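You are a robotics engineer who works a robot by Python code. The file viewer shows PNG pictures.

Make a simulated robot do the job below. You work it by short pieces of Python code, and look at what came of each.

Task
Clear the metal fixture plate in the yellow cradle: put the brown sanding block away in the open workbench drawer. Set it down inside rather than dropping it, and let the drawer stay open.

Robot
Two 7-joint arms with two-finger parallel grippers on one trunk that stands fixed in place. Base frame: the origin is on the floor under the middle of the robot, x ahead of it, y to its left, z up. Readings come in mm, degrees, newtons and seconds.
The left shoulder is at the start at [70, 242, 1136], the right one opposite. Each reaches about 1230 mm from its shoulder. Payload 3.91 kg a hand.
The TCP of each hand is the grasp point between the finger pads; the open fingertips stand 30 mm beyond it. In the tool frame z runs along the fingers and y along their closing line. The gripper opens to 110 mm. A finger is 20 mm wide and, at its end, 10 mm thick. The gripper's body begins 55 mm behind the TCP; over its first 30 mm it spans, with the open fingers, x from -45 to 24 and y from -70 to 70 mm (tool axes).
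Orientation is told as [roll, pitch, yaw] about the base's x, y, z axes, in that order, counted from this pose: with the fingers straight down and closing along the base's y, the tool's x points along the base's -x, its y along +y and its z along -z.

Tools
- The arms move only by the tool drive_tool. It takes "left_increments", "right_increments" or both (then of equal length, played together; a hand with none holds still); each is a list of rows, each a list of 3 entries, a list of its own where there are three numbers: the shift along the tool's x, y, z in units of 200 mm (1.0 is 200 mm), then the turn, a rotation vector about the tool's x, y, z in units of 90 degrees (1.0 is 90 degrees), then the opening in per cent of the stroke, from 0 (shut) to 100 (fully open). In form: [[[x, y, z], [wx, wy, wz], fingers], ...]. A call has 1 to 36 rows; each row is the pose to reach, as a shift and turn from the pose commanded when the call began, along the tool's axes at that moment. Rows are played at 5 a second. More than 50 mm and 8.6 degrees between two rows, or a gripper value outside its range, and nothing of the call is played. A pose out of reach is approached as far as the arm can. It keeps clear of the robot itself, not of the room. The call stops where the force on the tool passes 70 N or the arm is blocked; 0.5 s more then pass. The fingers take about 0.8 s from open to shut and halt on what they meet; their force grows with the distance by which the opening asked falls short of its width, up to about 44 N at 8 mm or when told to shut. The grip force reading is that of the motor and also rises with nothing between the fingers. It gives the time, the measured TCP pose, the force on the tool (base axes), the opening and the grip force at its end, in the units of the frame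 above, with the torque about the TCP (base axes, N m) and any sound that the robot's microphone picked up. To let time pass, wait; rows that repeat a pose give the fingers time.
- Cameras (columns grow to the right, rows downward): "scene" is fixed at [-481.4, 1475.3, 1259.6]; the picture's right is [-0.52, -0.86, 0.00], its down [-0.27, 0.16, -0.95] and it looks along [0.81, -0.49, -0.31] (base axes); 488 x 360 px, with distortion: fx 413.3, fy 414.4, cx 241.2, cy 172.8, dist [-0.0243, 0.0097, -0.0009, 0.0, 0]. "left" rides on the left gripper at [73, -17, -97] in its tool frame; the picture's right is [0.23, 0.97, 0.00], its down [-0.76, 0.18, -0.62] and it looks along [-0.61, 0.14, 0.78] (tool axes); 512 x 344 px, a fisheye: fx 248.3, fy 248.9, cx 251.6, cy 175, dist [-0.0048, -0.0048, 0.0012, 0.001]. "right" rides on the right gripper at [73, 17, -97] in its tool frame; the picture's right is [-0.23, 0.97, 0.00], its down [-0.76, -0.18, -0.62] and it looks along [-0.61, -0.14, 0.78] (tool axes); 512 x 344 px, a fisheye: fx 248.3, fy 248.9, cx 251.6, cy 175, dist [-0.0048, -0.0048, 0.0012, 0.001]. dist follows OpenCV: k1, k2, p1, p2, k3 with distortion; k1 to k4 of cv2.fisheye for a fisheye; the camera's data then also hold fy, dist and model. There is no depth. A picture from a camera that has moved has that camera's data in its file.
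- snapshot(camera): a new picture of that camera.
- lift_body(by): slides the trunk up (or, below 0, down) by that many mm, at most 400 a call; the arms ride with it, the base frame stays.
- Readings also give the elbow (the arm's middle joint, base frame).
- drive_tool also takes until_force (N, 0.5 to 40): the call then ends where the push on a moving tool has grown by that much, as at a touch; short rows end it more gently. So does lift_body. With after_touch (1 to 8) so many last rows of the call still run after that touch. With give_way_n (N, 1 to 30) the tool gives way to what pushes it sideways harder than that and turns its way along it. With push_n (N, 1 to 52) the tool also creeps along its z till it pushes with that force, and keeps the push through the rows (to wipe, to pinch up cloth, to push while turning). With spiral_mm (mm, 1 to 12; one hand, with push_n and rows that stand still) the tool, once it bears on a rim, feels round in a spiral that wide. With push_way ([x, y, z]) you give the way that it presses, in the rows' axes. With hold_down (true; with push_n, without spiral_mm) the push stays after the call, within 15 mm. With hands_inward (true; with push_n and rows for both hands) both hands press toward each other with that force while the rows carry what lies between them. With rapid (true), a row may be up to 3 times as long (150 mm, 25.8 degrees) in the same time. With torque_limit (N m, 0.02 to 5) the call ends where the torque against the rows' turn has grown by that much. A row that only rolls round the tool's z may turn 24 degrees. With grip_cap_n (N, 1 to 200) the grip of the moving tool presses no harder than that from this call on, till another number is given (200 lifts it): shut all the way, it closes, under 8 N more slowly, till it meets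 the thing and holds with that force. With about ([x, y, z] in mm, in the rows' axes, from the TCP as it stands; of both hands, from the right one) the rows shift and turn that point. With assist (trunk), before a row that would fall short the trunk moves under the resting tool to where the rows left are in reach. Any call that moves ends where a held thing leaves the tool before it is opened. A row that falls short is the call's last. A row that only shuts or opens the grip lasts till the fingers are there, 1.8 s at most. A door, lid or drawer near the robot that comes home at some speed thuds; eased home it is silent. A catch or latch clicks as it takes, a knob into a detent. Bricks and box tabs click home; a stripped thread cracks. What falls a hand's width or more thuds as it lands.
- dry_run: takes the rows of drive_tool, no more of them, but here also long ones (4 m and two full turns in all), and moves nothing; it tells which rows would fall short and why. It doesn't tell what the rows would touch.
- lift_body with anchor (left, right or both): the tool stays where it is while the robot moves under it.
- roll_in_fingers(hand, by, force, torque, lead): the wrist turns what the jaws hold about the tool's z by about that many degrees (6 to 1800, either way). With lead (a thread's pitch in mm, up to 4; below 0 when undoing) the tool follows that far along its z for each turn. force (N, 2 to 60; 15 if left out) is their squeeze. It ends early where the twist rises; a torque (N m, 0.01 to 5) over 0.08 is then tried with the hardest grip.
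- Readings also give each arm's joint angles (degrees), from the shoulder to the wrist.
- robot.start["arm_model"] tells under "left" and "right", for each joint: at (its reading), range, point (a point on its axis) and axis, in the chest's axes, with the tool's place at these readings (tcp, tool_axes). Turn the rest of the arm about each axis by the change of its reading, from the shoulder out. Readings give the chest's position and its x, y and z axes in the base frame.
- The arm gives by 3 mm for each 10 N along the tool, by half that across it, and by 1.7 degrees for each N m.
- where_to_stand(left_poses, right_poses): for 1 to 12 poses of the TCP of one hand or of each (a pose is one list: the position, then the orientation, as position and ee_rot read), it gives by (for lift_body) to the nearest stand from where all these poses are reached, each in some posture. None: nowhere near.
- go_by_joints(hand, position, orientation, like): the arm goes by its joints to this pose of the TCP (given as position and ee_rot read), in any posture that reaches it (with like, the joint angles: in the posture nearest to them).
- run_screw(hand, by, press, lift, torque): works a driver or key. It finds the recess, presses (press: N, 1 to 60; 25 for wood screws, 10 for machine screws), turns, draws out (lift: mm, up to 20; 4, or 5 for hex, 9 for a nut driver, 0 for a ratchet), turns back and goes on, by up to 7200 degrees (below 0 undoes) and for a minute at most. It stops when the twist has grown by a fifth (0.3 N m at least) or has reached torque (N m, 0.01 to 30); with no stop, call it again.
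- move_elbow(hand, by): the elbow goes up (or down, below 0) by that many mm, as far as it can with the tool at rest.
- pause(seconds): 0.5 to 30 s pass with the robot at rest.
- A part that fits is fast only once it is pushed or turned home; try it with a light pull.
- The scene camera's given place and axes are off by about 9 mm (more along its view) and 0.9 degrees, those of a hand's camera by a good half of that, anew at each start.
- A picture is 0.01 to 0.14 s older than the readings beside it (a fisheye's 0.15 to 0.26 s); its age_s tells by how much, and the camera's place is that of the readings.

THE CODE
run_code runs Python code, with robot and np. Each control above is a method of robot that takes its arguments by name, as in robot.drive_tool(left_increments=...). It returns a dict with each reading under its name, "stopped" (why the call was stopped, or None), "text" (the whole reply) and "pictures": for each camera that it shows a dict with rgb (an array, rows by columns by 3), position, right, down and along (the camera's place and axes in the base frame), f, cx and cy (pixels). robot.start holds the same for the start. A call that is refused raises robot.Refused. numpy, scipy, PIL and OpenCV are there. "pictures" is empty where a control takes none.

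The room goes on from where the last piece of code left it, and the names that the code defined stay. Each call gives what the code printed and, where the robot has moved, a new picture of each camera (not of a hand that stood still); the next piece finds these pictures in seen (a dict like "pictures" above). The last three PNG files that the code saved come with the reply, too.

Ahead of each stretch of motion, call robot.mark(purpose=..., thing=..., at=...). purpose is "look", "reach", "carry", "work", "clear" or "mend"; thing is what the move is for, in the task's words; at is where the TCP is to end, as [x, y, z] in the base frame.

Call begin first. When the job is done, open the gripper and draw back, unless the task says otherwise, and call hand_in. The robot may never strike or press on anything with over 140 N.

Request:
begin()

```text
The code runs in /workdir/runs/start0.
clock: 0.0
left_position: [574.3, 468.6, 1262.5]
left_ee_rot: [-0.1, -0.1, -0.1]
left_ft_force: [-0.2, 0.4, -1.2]
left_moment: [0.03, -0.02, 0.0]
left_width: 109.9
left_gripper_force: 0.1
left_joint angles: [-4.7, 119.4, 24.0, 114.1, 123.8, -92.8, 32.6]
left_elbow: [130.0, 707.9, 1410.5]
right_position: [737.0, -53.1, 1260.4]
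right_ee_rot: [-0.1, 0.1, -0.1]
right_ft_force: [0.0, -0.4, -1.1]
right_moment: [0.03, -0.01, 0.0]
right_width: 109.9
right_gripper_force: 0.2
right_joint angles: [101.9, 29.1, -70.5, 95.6, -76.5, 113.5, -108.9]
right_elbow: [546.8, -477.4, 1247.2]
trunk travel left (down, up): [-581.0, 359.0]
chest position: [8.7, 3.3, 1136.4]
chest axes: [[1.0, 0.0, -0.0081], [0.0, 1.0, -0.0025], [0.0081, 0.0025, 1.0]]
at 0 s; pictures: scene, right, left
```

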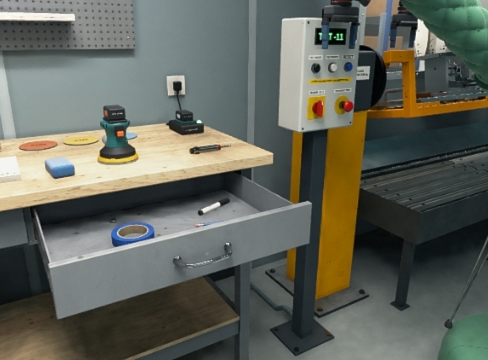

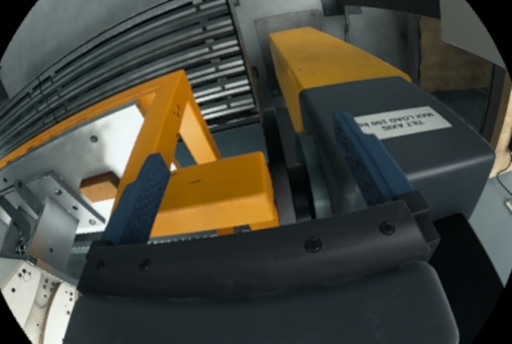

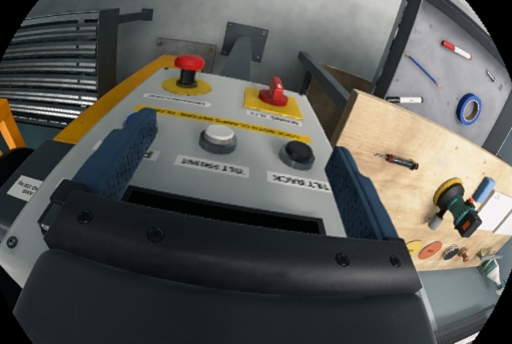

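```python
from PIL import Image
import cv2, json
st=robot.start
print(st.keys())
for k,p in st['pictures'].items():
    print(k,{a:b for a,b in p.items() if a!='rgb'})
    im=Image.fromarray(p['rgb']); im.resize((im.width*3,im.height*3),Image.LANCZOS).save(f'{k}0.png')
print(st['arm_model'])
```

```text
dict_keys(['stopped', 'text', 'clock', 'left_position', 'left_ee_rot', 'left_ft_force', 'left_moment', 'left_width', 'left_gripper_force', 'left_joint angles', 'left_elbow', 'right_position', 'right_ee_rot', 'right_ft_force', 'right_moment', 'right_width', 'right_gripper_force', 'right_joint angles', 'right_elbow', 'trunk travel left (down, up)', 'chest position', 'chest axes', 'pictures', 'arm_model'])
scene {'position': array([-481.4, 1475.3, 1259.6]), 'right': array([-0.5152, -0.8571,  0.    ]), 'down': array([-0.2653,  0.1595, -0.9509]), 'along': array([ 0.815 , -0.4899, -0.3096]), 'f': 413.3, 'cx': 241.2, 'cy': 172.8, 'fy': 414.4, 'dist': array([-0.0243,  0.0097, -0.0009,  0.    ,  0.    ]), 'model': 'radial', 'age_s': 0.032}
right {'position': array([ 666.4,  -37.2, 1358.8]), 'right': array([ 0.2281,  0.9737, -0.0024]), 'down': array([ 0.7623, -0.1771,  0.6225]), 'along': array([ 0.6056, -0.1438, -0.7827]), 'f': 248.3, 'cx': 251.6, 'cy': 175.0, 'fy': 248.9, 'dist': array([-0.0048, -0.0048,  0.0012,  0.001 ]), 'model': 'fisheye', 'age_s': 0.202}
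left {'position': array([ 500.8,  452.4, 1359.4]), 'right': array([-2.276e-01,  9.738e-01,  1.000e-04]), 'down': array([0.7614, 0.1779, 0.6234]), 'along': array([ 0.607 ,  0.142 , -0.7819]), 'f': 248.3, 'cx': 251.6, 'cy': 175.0, 'fy': 248.9, 'dist': array([-0.0048, -0.0048,  0.0012,  0.001 ]), 'model': 'fisheye', 'age_s': 0.172}
{'left': {'at': [-4.74, 119.39, 24.03, 114.06, 123.79, -92.82, 32.6], 'range': [[-66.0, 170.0], [-23.0, 147.0], [-147.0, 147.0], [2.0, 144.0], [-164.0, 164.0], [-115.0, 115.0], [-172.0, 172.0]], 'point': [[60.7, 153.0, 1.6], [60.7, 239.6, 1.8], [66.7, 380.8, 81.6], [115.3, 702.7, 278.3], [265.1, 643.2, 308.9], [550.5, 460.6, 329.3], [551.4, 460.9, 274.3]], 'axis': [[0.0, -1.0, -0.0025], [0.9972, 0.0002, -0.0745], [-0.0366, -0.87, -0.4916], [0.3468, 0.4503, -0.8228], [-0.8409, 0.5378, -0.0601], [-0.5382, -0.8428, -0.0122], [-0.0157, -0.0045, 0.9999]], 'slides': [False, False, False, False, False, False, False], 'tcp': [553.5, 461.5, 139.3], 'tool_axes': [[-0.9999, -0.0007, -0.0157], [-0.0007, 1.0, 0.0045], [0.0157, 0.0045, -0.9999]]}, 'right': {'at': [101.87, 29.09, -70.47, 95.62, -76.49, 113.49, -108.88], 'range': [[-66.0, 170.0], [-23.0, 147.0], [-147.0, 147.0], [2.0, 144.0], [-164.0, 164.0], [-115.0, 115.0], [-172.0, 172.0]], 'point': [[60.8, -158.8, 0.8], [60.8, -245.4, 0.6], [199.3, -324.4, 30.7], [536.4, -478.1, 116.8], [615.7, -354.7, 190.1], [714.5, -60.7, 328.1], [715.3, -60.4, 273.1]], 'axis': [[0.0, -1.0, -0.0025], [0.2137, 0.0025, -0.9769], [0.8537, -0.4867, 0.1855], [-0.3602, -0.2944, 0.8852], [0.2908, 0.8662, 0.4064], [-0.946, 0.3239, -0.0133], [0.0153, 0.0039, -0.9999]], 'slides': [False, False, False, False, False, False, False], 'tcp': [717.4, -59.9, 138.1], 'tool_axes': [[-0.9999, 0.0003, -0.0153], [0.0002, 1.0, 0.0039], [0.0153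, 0.0039, -0.9999]]}}
at 0 s; pictures: scene0.png, right0.png, left0.png
```

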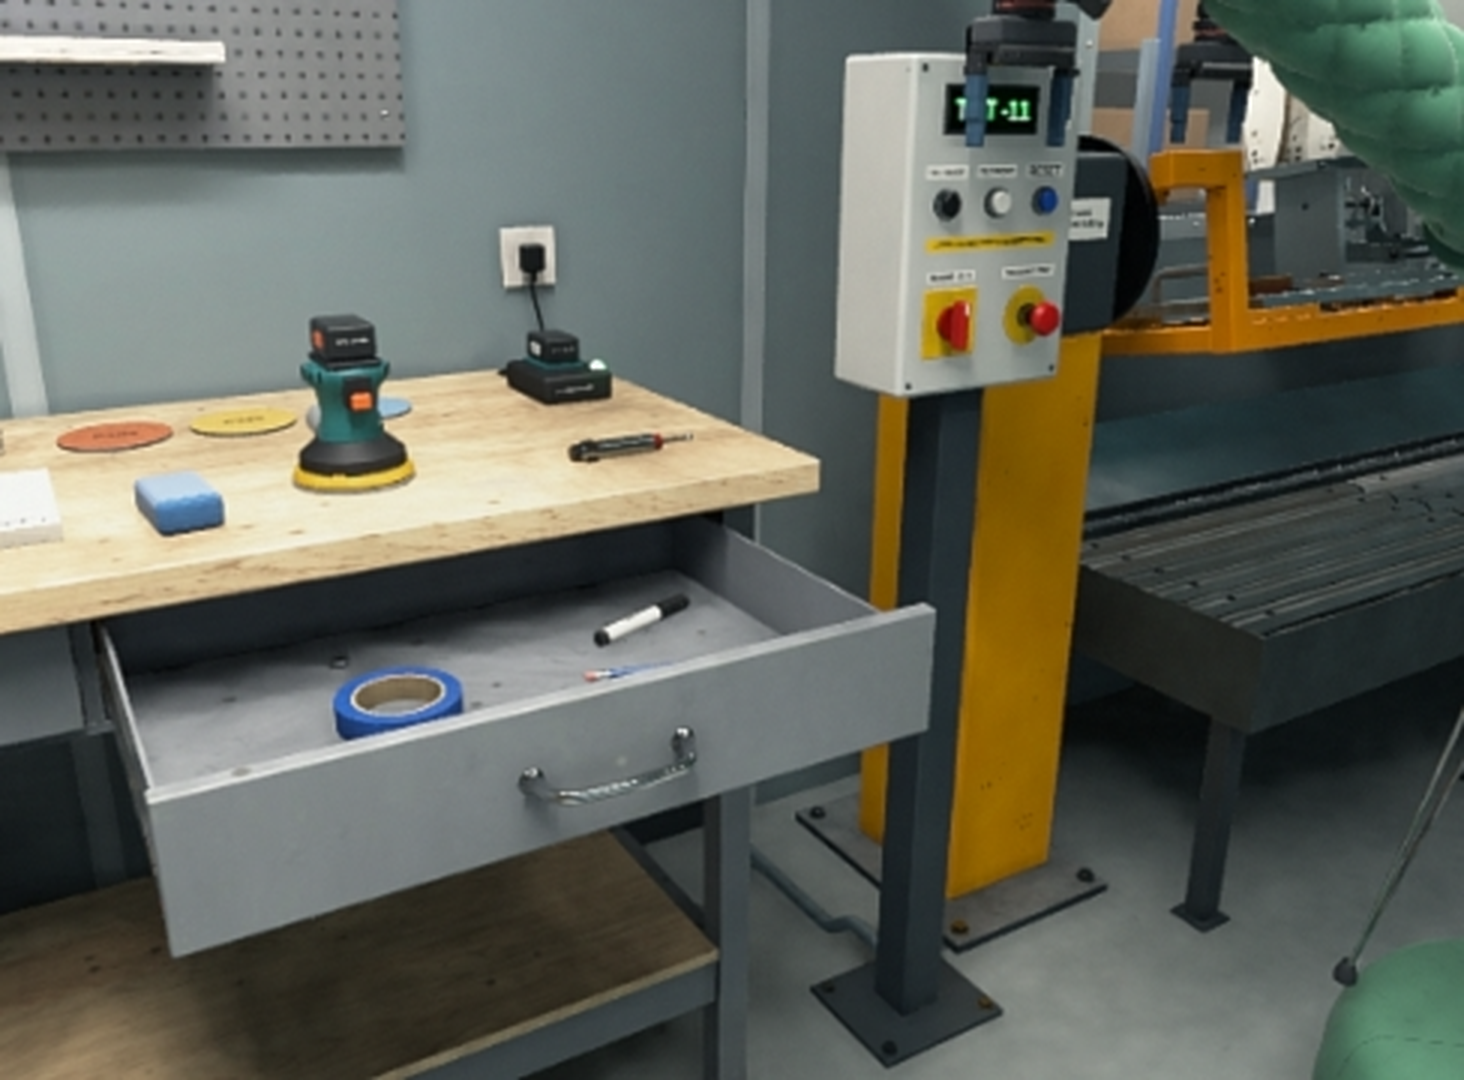

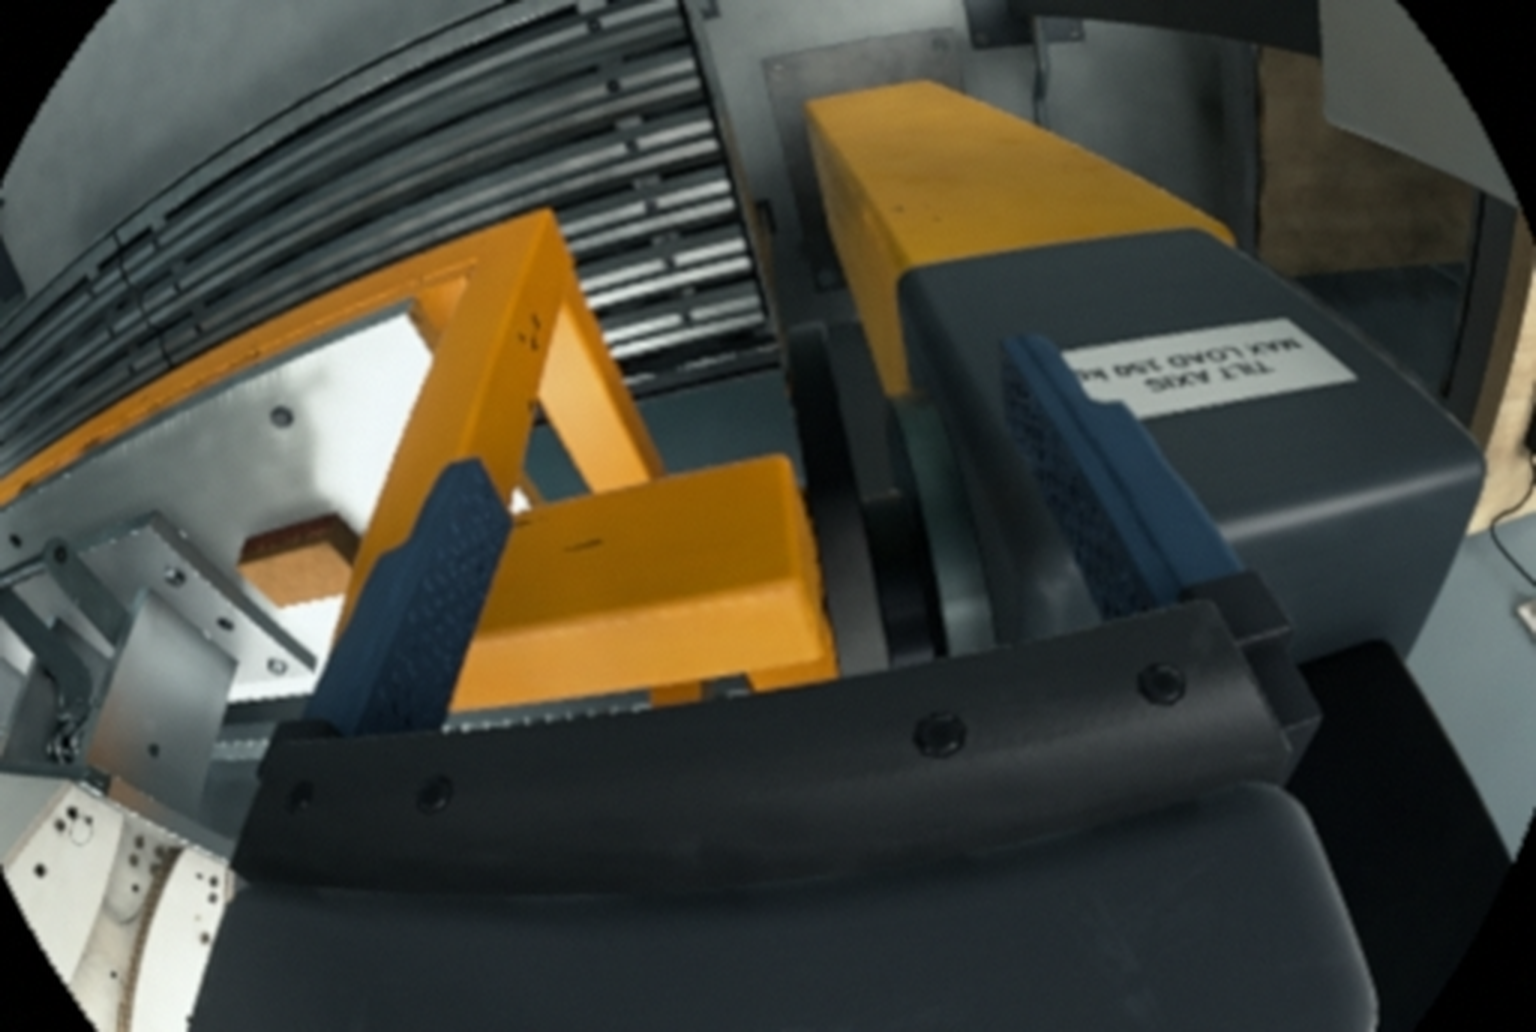

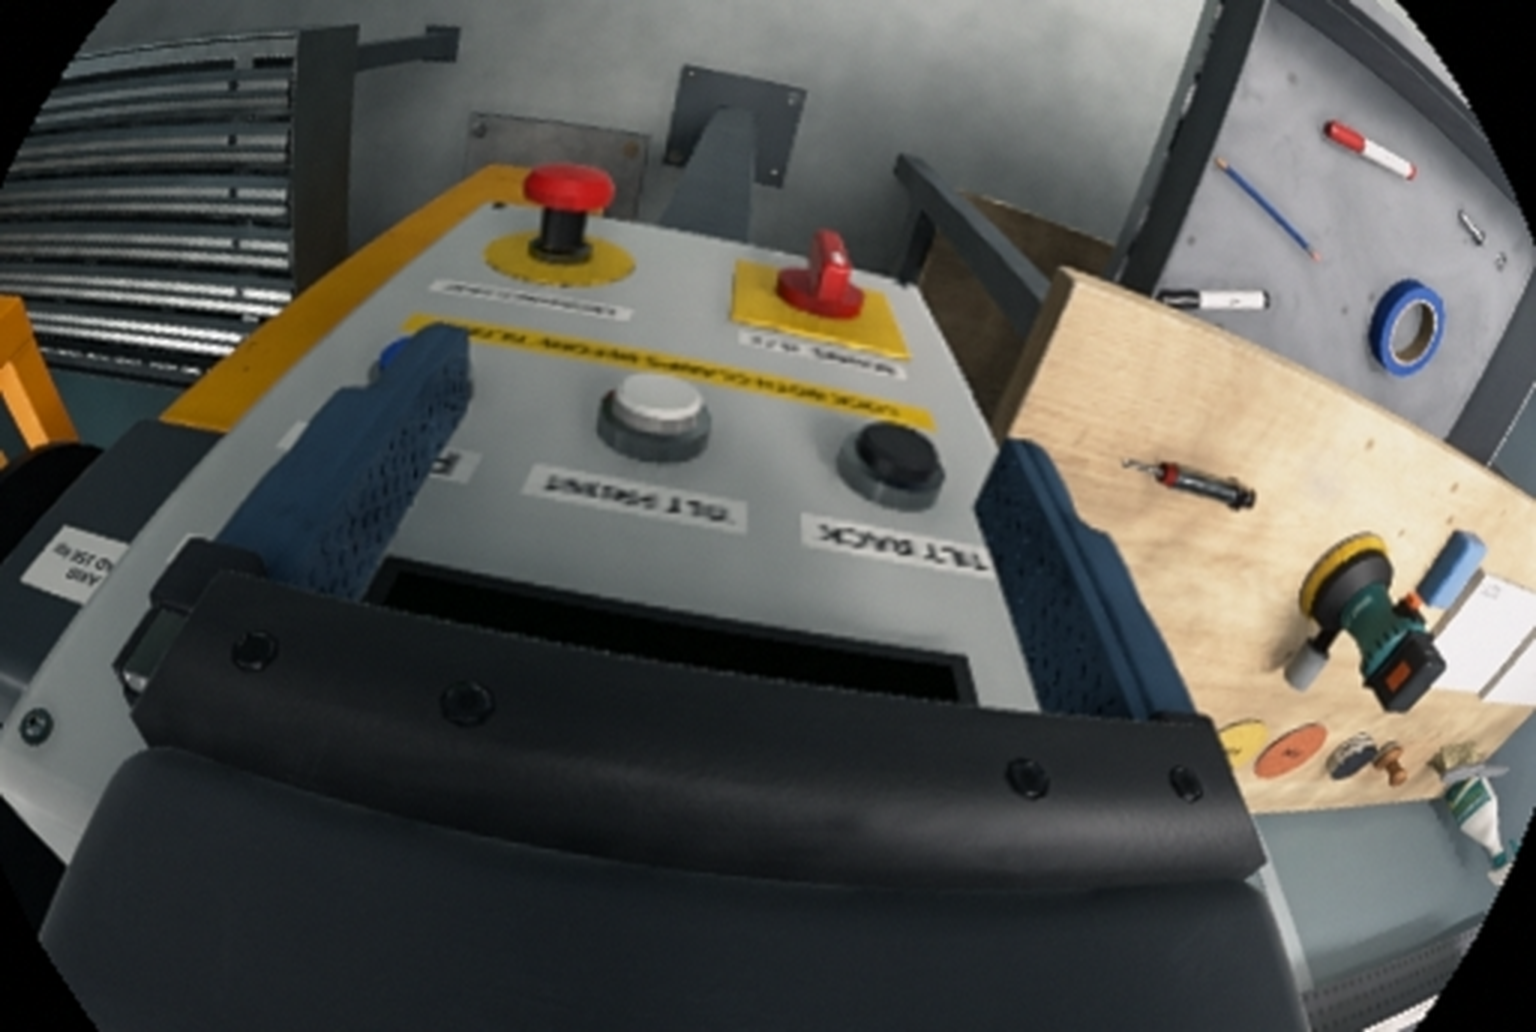

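```python
from scipy.spatial.transform import Rotation as Rot
np.set_printoptions(precision=3,suppress=True)
def camR(p): return np.stack([p['right'],p['down'],p['along']],1)
def Kof(p): return np.array([[p['f'],0,p['cx']],[0,p['fy'],p['cy']],[0,0,1.]])
def ray(p,u,v):
    if p['model']=='fisheye':
        x=(u-p['cx'])/p['f']; y=(v-p['cy'])/p['fy']; td=np.hypot(x,y); k=p['dist']; t=td
        for _ in range(20):
            t=td/(1+k[0]*t**2+k[1]*t**4+k[2]*t**6+k[3]*t**8)
        d=np.array([np.sin(t)*x/max(td,1e-9),np.sin(t)*y/max(td,1e-9),np.cos(t)])
    else:
        q=cv2.undistortPoints(np.array([[[u,v]]],float),Kof(p),np.array(p['dist']))[0,0]
        d=np.array([q[0],q[1],1.])
    d=camR(p)@d
    return d/np.linalg.norm(d)
def proj(p,X):
    X=np.atleast_2d(np.array(X,float)); c=(X-p['position'])@camR(p)
    if p['model']=='fisheye':
        r=np.hypot(c[:,0],c[:,1]); t=np.arctan2(r,c[:,2]); k=p['dist']
        td=t*(1+k[0]*t**2+k[1]*t**4+k[2]*t**6+k[3]*t**8)
        return np.stack([p['cx']+p['f']*td*c[:,0]/np.maximum(r,1e-9),p['cy']+p['fy']*td*c[:,1]/np.maximum(r,1e-9)],1)
    q,_=cv2.projectPoints(c,np.zeros(3),np.zeros(3),Kof(p),np.array(p['dist']))
    return q[:,0]
def onz(p,u,v,z):
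    d=ray(p,u,v); return p['position']+d*(z-p['position'][2])/d[2]
def onplane(p,u,v,P,n):
    d=ray(p,u,v); return p['position']+d*np.dot(np.array(P)-p['position'],n)/np.dot(d,n)
def tri(*obs):
    A=np.zeros((3,3));b=np.zeros(3);L=[]
    for p,u,v in obs:
        d=ray(p,u,v);M=np.eye(3)-np.outer(d,d);A+=M;b+=M@p['position'];L.append((M,p['position']))
    X=np.linalg.solve(A,b)
    return X,[round(float(np.linalg.norm(M@(X-o))),1) for M,o in L]
def virt(p,look,up=(0,0,1),f=600,W=1200,H=900,name=None):
    a=np.array(look,float);a/=np.linalg.norm(a);r=np.cross(a,up);r/=np.linalg.norm(r);d=np.cross(a,r)
    uu,vv=np.meshgrid(np.arange(W),np.arange(H))
    D=a+((uu.ravel()-W/2)/f)[:,None]*r+((vv.ravel()-H/2)/f)[:,None]*d
    q=proj(p,p['position']+D*1000).reshape(H,W,2).astype(np.float32)
    im=cv2.remap(p['rgb'],q[...,0],q[...,1],cv2.INTER_CUBIC)
    v=dict(rgb=im,position=p['position'],right=r,down=d,along=a,f=f,fy=f,cx=W/2,cy=H/2,dist=np.zeros(5),model='radial')
    if name: Image.fromarray(im).save(name)
    return v
def crop(p,x0,y0,x1,y1,s,name):
    Image.fromarray(p['rgb'][y0:y1,x0:x1]).resize(((x1-x0)*s,(y1-y0)*s),Image.BICUBIC).save(name)
S0,R0,L0=[st['pictures'][k] for k in('scene','right','left')]
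def t3(u,v): return ((u+.5)/3-.5,(v+.5)/3-.5)
print('block ray',ray(R0,*t3(300,570)))
for z in (1100,1050,1000,950,900): print(onz(R0,*t3(300,570),z))
print('bench corner',tri((S0,*t3(819,461)),(L0,*t3(1073,277))))
print('tape',tri((S0,*t3(398,690)),(L0,*t3(1413,328))))
print('marker cap end',tri((S0,*t3(686,600)),(L0,*t3(1160,298))))
print('marker end',tri((S0,*t3(598,638)),(L0,*t3(1270,299))))
print('pencil end',tri((S0,*t3(587,677)),(L0,*t3(1318,258))))
print('estop',tri((S0,*t3(1045,319)),(L0,*t3(569,183))))
print('white',tri((S0,*t3(1000,203)),(L0,*t3(657,395))))
print('cradle corner',tri((S0,*t3(1228,351)),(R0,*t3(549,209))))
print('cradle top corner',tri((S0,*t3(1165,153)),(R0,*t3(785,458))))
vr=virt(R0,ray(R0,*t3(400,520)),f=700,name='vr.png')
crop(S0,340,0,488,140,8,'sc.png')
```

```text
block ray [ 0.405 -0.687 -0.603]
[ 840.353 -332.256 1100.   ]
[ 873.96  -389.261 1050.   ]
[ 907.568 -446.265 1000.   ]
[ 941.175 -503.27   950.   ]
[ 974.783 -560.275  900.   ]
bench corner (array([601.399, 700.532, 894.501]), [1.7, 1.7])
tape (array([ 516.317, 1209.511,  776.03 ]), [3.3, 3.3])
marker cap end (array([617.041, 864.963, 759.267]), [1.0, 1.0])
marker end (array([571.285, 991.713, 759.408]), [0.2, 0.2])
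pencil end (array([ 507.606, 1034.287,  752.759]), [0.7, 0.7])
estop (array([ 586.469,  387.276, 1029.369]), [0.6, 0.6])
white (array([ 611.233,  448.188, 1163.802]), [0.6, 0.6])
cradle corner (array([ 745.975, -182.455,  913.232]), [5.6, 5.6])
cradle top corner (array([ 781.818,  -45.82 , 1202.884]), [14.7, 14.7])
at 0 s; pictures: vr.png, sc.png
```

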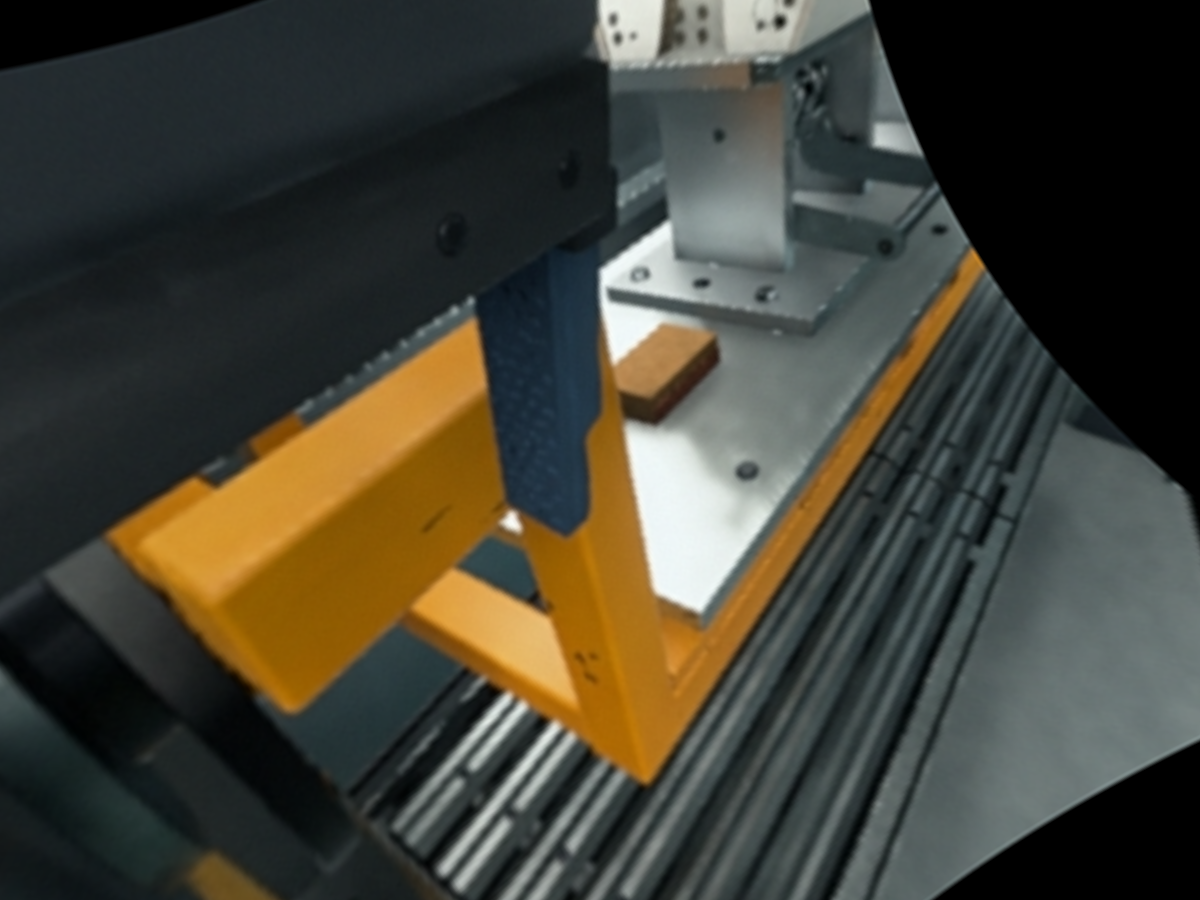

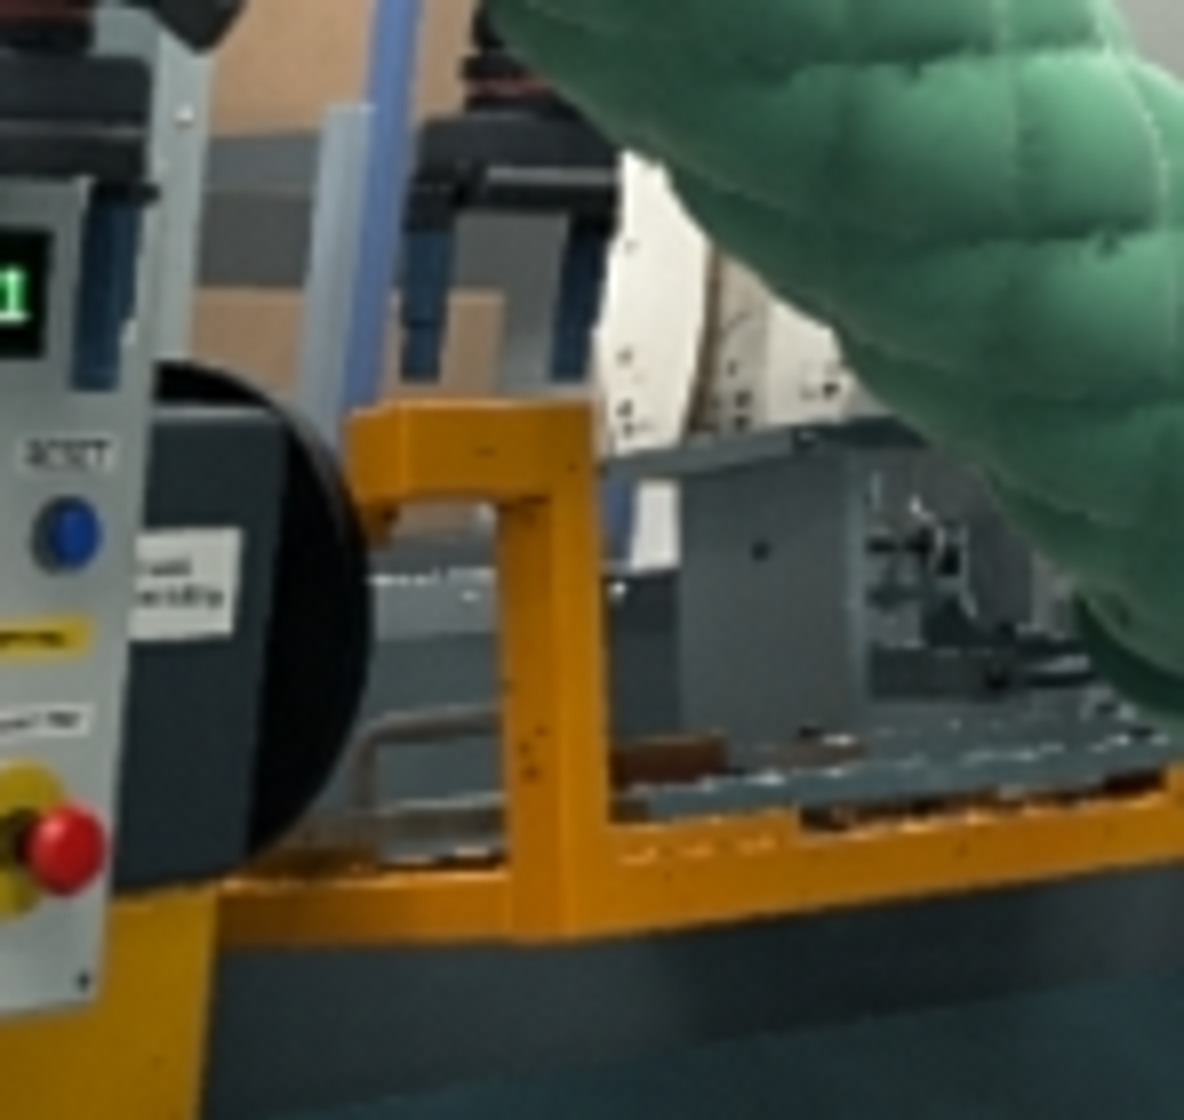

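```python
def sc(u,v): return (340+(u+.5)/8-.5,(v+.5)/8-.5)
print('block top far-front',tri((S0,*sc(724,738)),(vr,716,335)))
print('block bottom far-front',tri((S0,*sc(724,775)),(vr,719,361)))
print('plate near front corner top',tri((S0,*sc(648,797)),(vr,700,613)))
print('stand front-left bottom',tri((S0,*sc(850,738)),(vr,786,270)))
print('stand front-left top',tri((S0,*sc(846,455)),(vr,781,85)))
print('base plate corner',tri((S0,*sc(865,745)),(vr,812,322)))
print('top plate corner',tri((S0,*sc(795,432)),(vr,752,62)))
print('post bottom corner',tri((S0,*sc(567,940)),(vr,650,783)))
print('post scratches',tri((S0,*sc(530,750)),(vr,586,666)))
print('beam scratch',tri((S0,*sc(487,452)),(vr,436,521)))
print('beam top front corner',tri((S0,*sc(402,404)),(vr,217,606)))
print('beam bottom front corner',tri((S0,*sc(410,495)),(vr,292,712)))
print('beam top back corner',tri((S0,*sc(352,415)),(vr,140,549)))
print('stand hole',tri((S0,*sc(760,549)),(vr,719,135)))
for nm,uv in dict(front_r_top=(932,606),front_l_top=(150,795)).items():
    for z in (820,835,850): print(nm,onz(S0,*t3(*uv),z))
vl=virt(L0,ray(L0,*t3(1330,230)),up=(1,0,0),f=900,name='vl.png')
crop(S0,20,160,330,330,5,'sd.png')
```

```text
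block top far-front (array([ 895.519, -522.259,  990.857]), [0.4, 0.4])
block bottom far-front (array([ 887.471, -517.391,  967.966]), [0.4, 0.4])
plate near front corner top (array([ 759.943, -263.624,  986.865]), [1.5, 1.5])
stand front-left bottom (array([ 902.368, -677.139,  981.67 ]), [2.3, 2.3])
stand front-left top (array([ 925.132, -651.006, 1166.12 ]), [4.1, 4.1])
base plate corner (array([ 836.642, -592.703,  989.278]), [2.2, 2.2])
top plate corner (array([ 948.788, -631.381, 1182.474]), [0.7, 0.7])
post bottom corner (array([ 742.906, -185.729,  911.57 ]), [3.6, 3.6])
post scratches (array([ 784.089, -181.592, 1016.649]), [0.9, 0.9])
beam scratch (array([ 794.049, -123.091, 1184.918]), [1.5, 1.5])
beam top front corner (array([ 800.148,  -58.337, 1210.698]), [0.3, 0.3])
beam bottom front corner (array([ 790.845,  -58.704, 1163.581]), [1.7, 1.7])
beam top back corner (array([ 835.8  ,  -57.825, 1205.259]), [1.9, 1.9])
stand hole (array([ 992.358, -673.014, 1101.623]), [1.3, 1.3])
front_r_top [349.134 747.628 820.   ]
front_r_top [320.794 772.458 835.   ]
front_r_top [292.455 797.288 850.   ]
front_l_top [ 357.463 1429.314  820.   ]
front_l_top [ 328.84  1430.883  835.   ]
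front_l_top [ 300.216 1432.452  850.   ]
at 0 s; pictures: vl.png, sd.png
```

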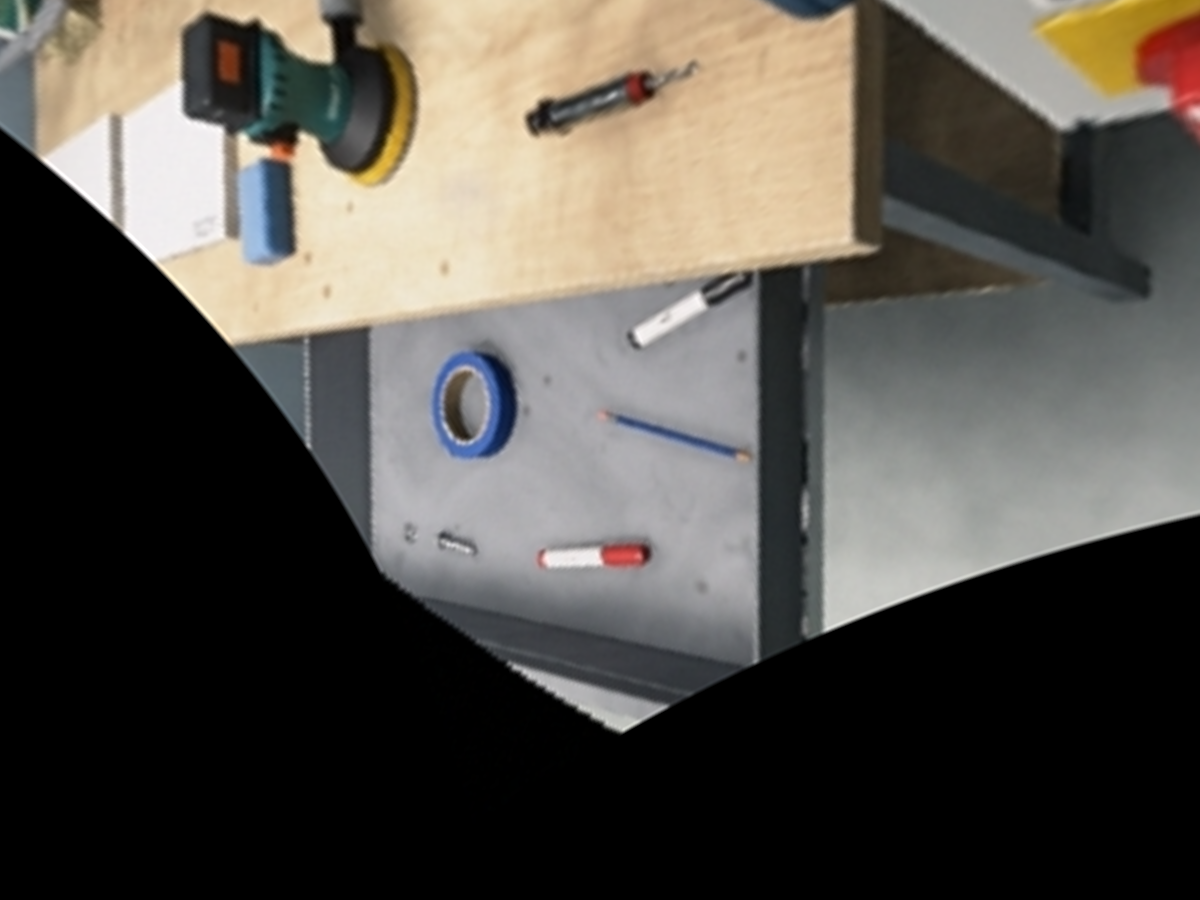

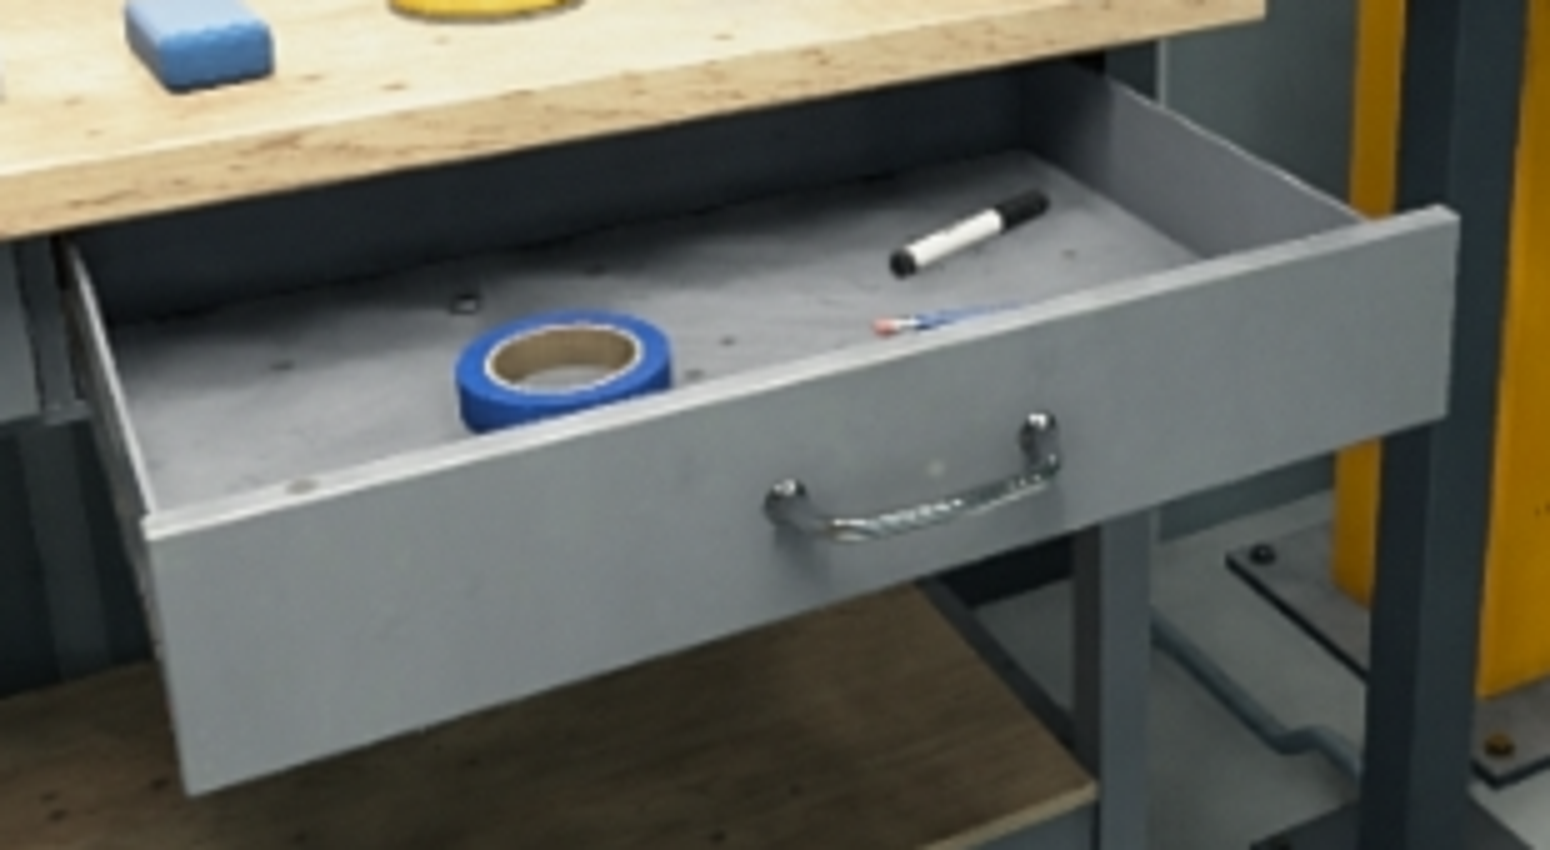

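```python
def topmap(p,xr,yr,zf,s=1.5,name=None,step=50):
    H=int((xr[1]-xr[0])*s);W=int((yr[1]-yr[0])*s)
    uu,vv=np.meshgrid(np.arange(W),np.arange(H))
    X=xr[1]-vv.ravel()/s;Y=yr[1]-uu.ravel()/s
    Z=zf(X,Y) if callable(zf) else np.full_like(X,zf)
    q=proj(p,np.stack([X,Y,Z],1)).reshape(H,W,2).astype(np.float32)
    im=cv2.remap(p['rgb'],q[...,0],q[...,1],cv2.INTER_CUBIC).copy()
    ov=im.copy()
    for x in range(int(np.ceil(xr[0]/step)*step),xr[1]+1,step):
        v=int((xr[1]-x)*s);cv2.line(ov,(0,v),(W,v),(0,255,0),1);cv2.putText(im,str(x),(2,v-2),0,.45,(255,0,0),1);cv2.putText(ov,str(x),(2,v-2),0,.45,(255,0,0),1)
    for y in range(int(np.ceil(yr[0]/step)*step),yr[1]+1,step):
        u=int((yr[1]-y)*s);cv2.line(ov,(u,0),(u,H),(0,255,0),1);cv2.putText(im,str(y),(u+2,12),0,.45,(255,0,0),1);cv2.putText(ov,str(y),(u+2,12),0,.45,(255,0,0),1)
    im=cv2.addWeighted(im,.7,ov,.3,0)
    if name: Image.fromarray(im).save(name)
    return im
a=topmap(L0,(250,720),(700,1500),750);b=topmap(S0,(250,720),(700,1500),750)
Image.fromarray(np.vstack([a,b])).save('dm.png')
tl=np.tan(np.radians(11))
topmap(R0,(700,1100),(-800,-150),lambda X,Y:991-(X-895)*tl,s=2,name='pm.png')
nP=np.array([np.sin(np.radians(11)),0,np.cos(np.radians(11))])
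for uv in [(716,335),(662,323),(652,398),(618,388)]: print(onplane(vr,*uv,[895,-522,991],nP))
for h in('left','right'):
  for pose in ([905,-470,985,0,0,90],[905,-470,985,0,0,-90],[450,1100,775,0,0,0],[450,1100,775,0,0,90],[420,900,775,0,0,90]):
    try:
        r=robot.where_to_stand(**{h+'_poses':[pose]}); print(h,pose,r['text'])
    except robot.Refused as e: print('ref',e)
```

```text
[ 895.747 -521.918  990.855]
[ 953.958 -523.332  979.54 ]
[ 893.    -413.145  991.389]
[ 927.292 -413.785  984.723]
left [905, -470, 985, 0, 0, 90] by: None
left [905, -470, 985, 0, 0, -90] by: None
left [450, 1100, 775, 0, 0, 0] by: -100.0
left [450, 1100, 775, 0, 0, 90] by: -100.0
left [420, 900, 775, 0, 0, 90] by: 0.0
right [905, -470, 985, 0, 0, 90] by: 0.0
right [905, -470, 985, 0, 0, -90] by: 0.0
right [450, 1100, 775, 0, 0, 0] by: None
right [450, 1100, 775, 0, 0, 90] by: None
right [420, 900, 775, 0, 0, 90] by: None
at 0 s; pictures: scene, dm.png, pm.png
```

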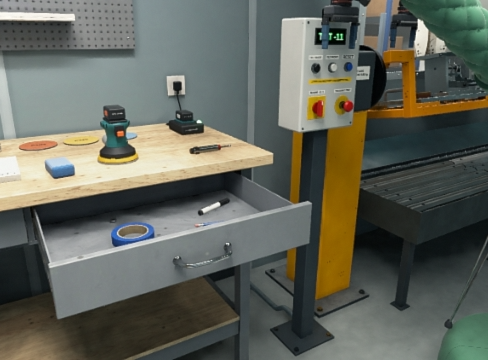

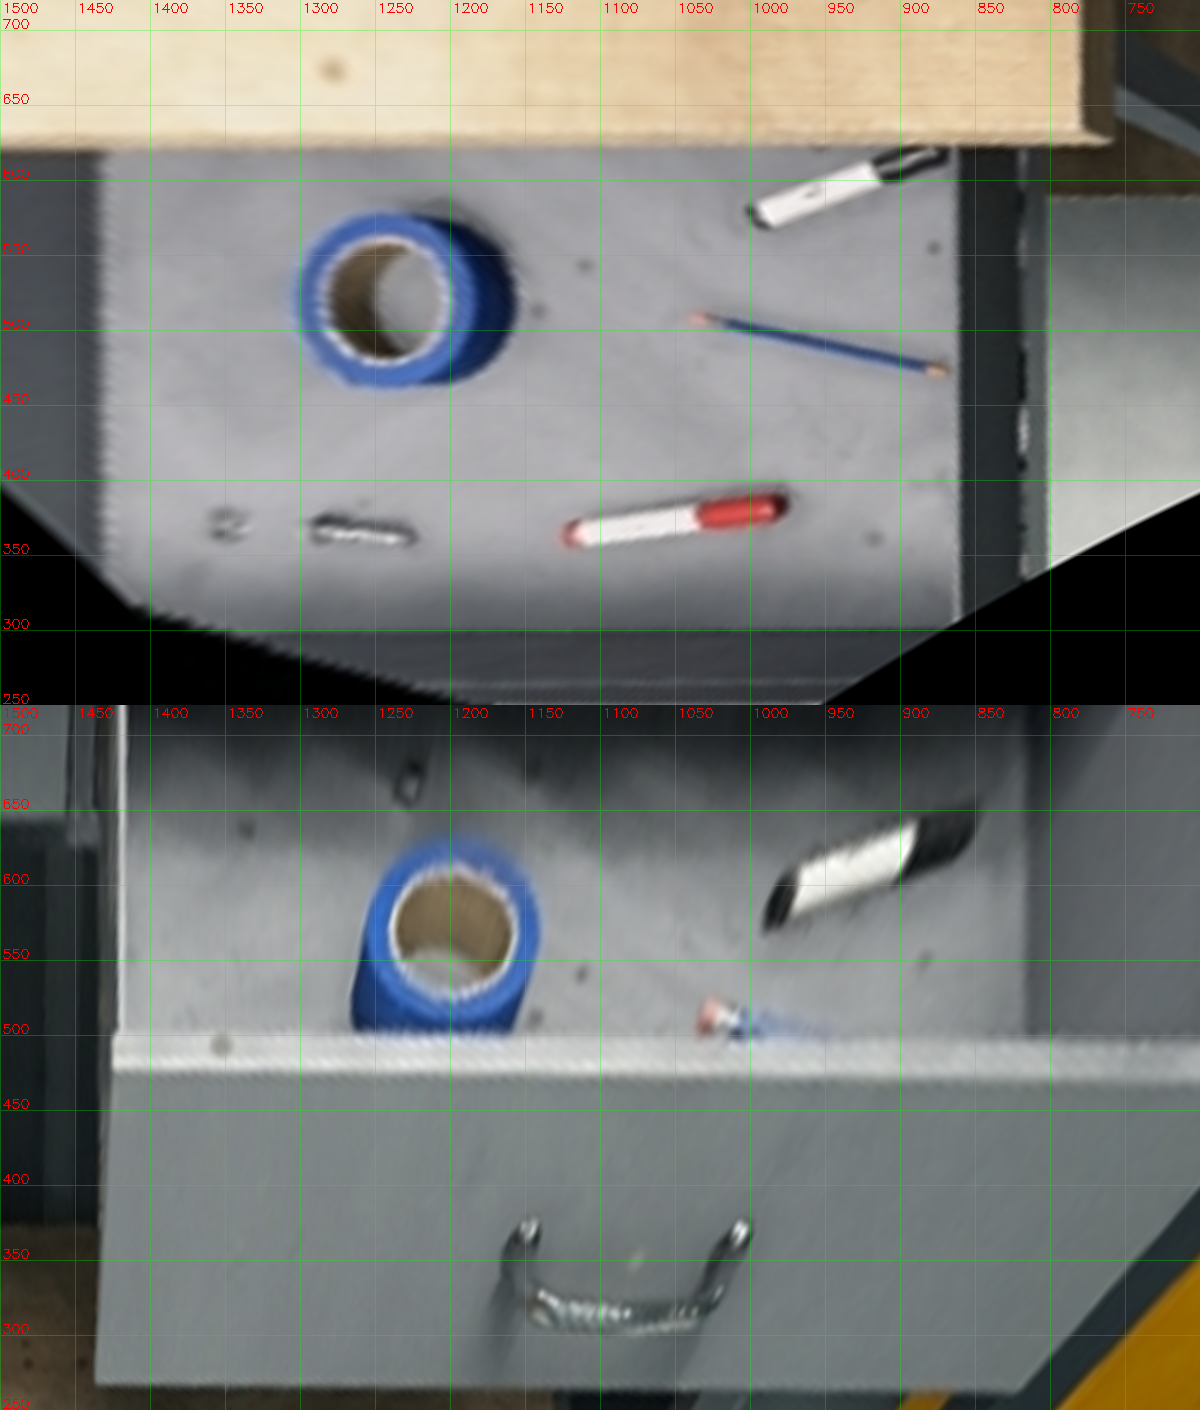

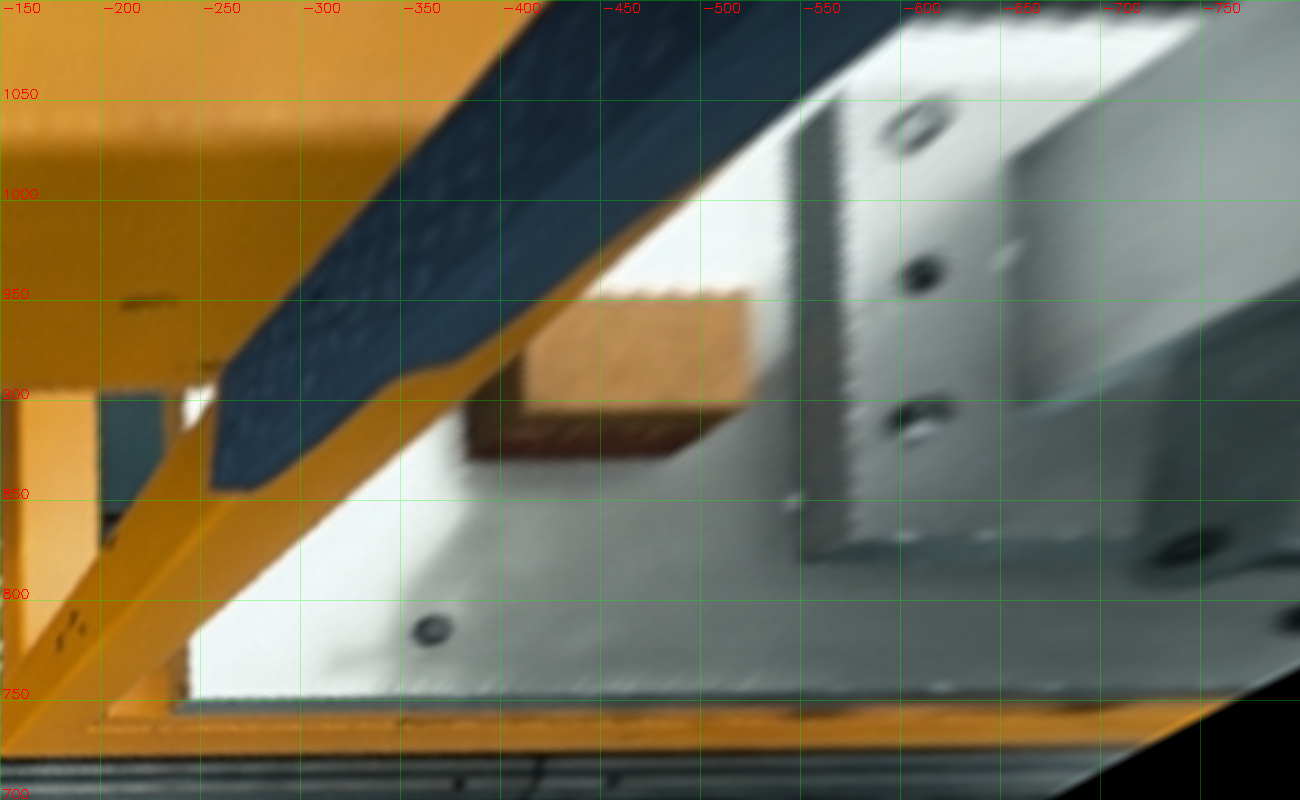

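```python
from scipy.spatial.transform import Slerp, RotationSpline
from scipy.interpolate import CubicSpline, PchipInterpolator
B0=np.diag([-1.,1,-1])
def e2R(e): return Rot.from_euler('xyz',e,degrees=True).as_matrix()@B0
def R2e(R): return Rot.from_matrix(R@B0).as_euler('xyz',degrees=True)
def Rax(a,d): return Rot.from_euler(a,d,degrees=True).as_matrix()
last=dict(st)
def cur(h): return np.array(last[h+'_position'],float),e2R(last[h+'_ee_rot'])
def row(P0,R_0,P,R,g):
    return [list(map(float,R_0.T@(np.array(P)-P0)/200)),list(map(float,Rot.from_matrix(R_0.T@R).as_rotvec(degrees=True)/90)),float(g)]
def rows(h,poses,base=None):
    P0,R_0=base or cur(h); return [row(P0,R_0,*p) for p in poses]
# tool pose: frame F (tilt of the block), yaw, lean toward the camera side
def toolR(yaw,lean,F=np.eye(3)): return F@Rax('z',yaw)@Rax('y',-lean)@B0
Fp=Rax('y',11)
Rg=toolR(-90,20,Fp); print(Rg,R2e(Rg))
Pg=np.array([925,-426,993.])
way=[([745,-200,1290],toolR(-35,0),100),([850,-350,1200],toolR(-75,12,Rax('y',5)),100),(Pg-100*Rg[:,2],Rg,100),(Pg,Rg,100)]
r=robot.dry_run(right_increments=rows('right',way)); print(r['text']); print(r.keys())
```

```text
[[-0.065  0.982 -0.179]
 [ 0.94   0.    -0.342]
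 [-0.336 -0.191 -0.922]] [-11.687 -19.617 -86.027]
every row is in reach
dict_keys(['stopped', 'text', 'every row is in reach', 'pictures'])
at 0 s; pictures: scene
```

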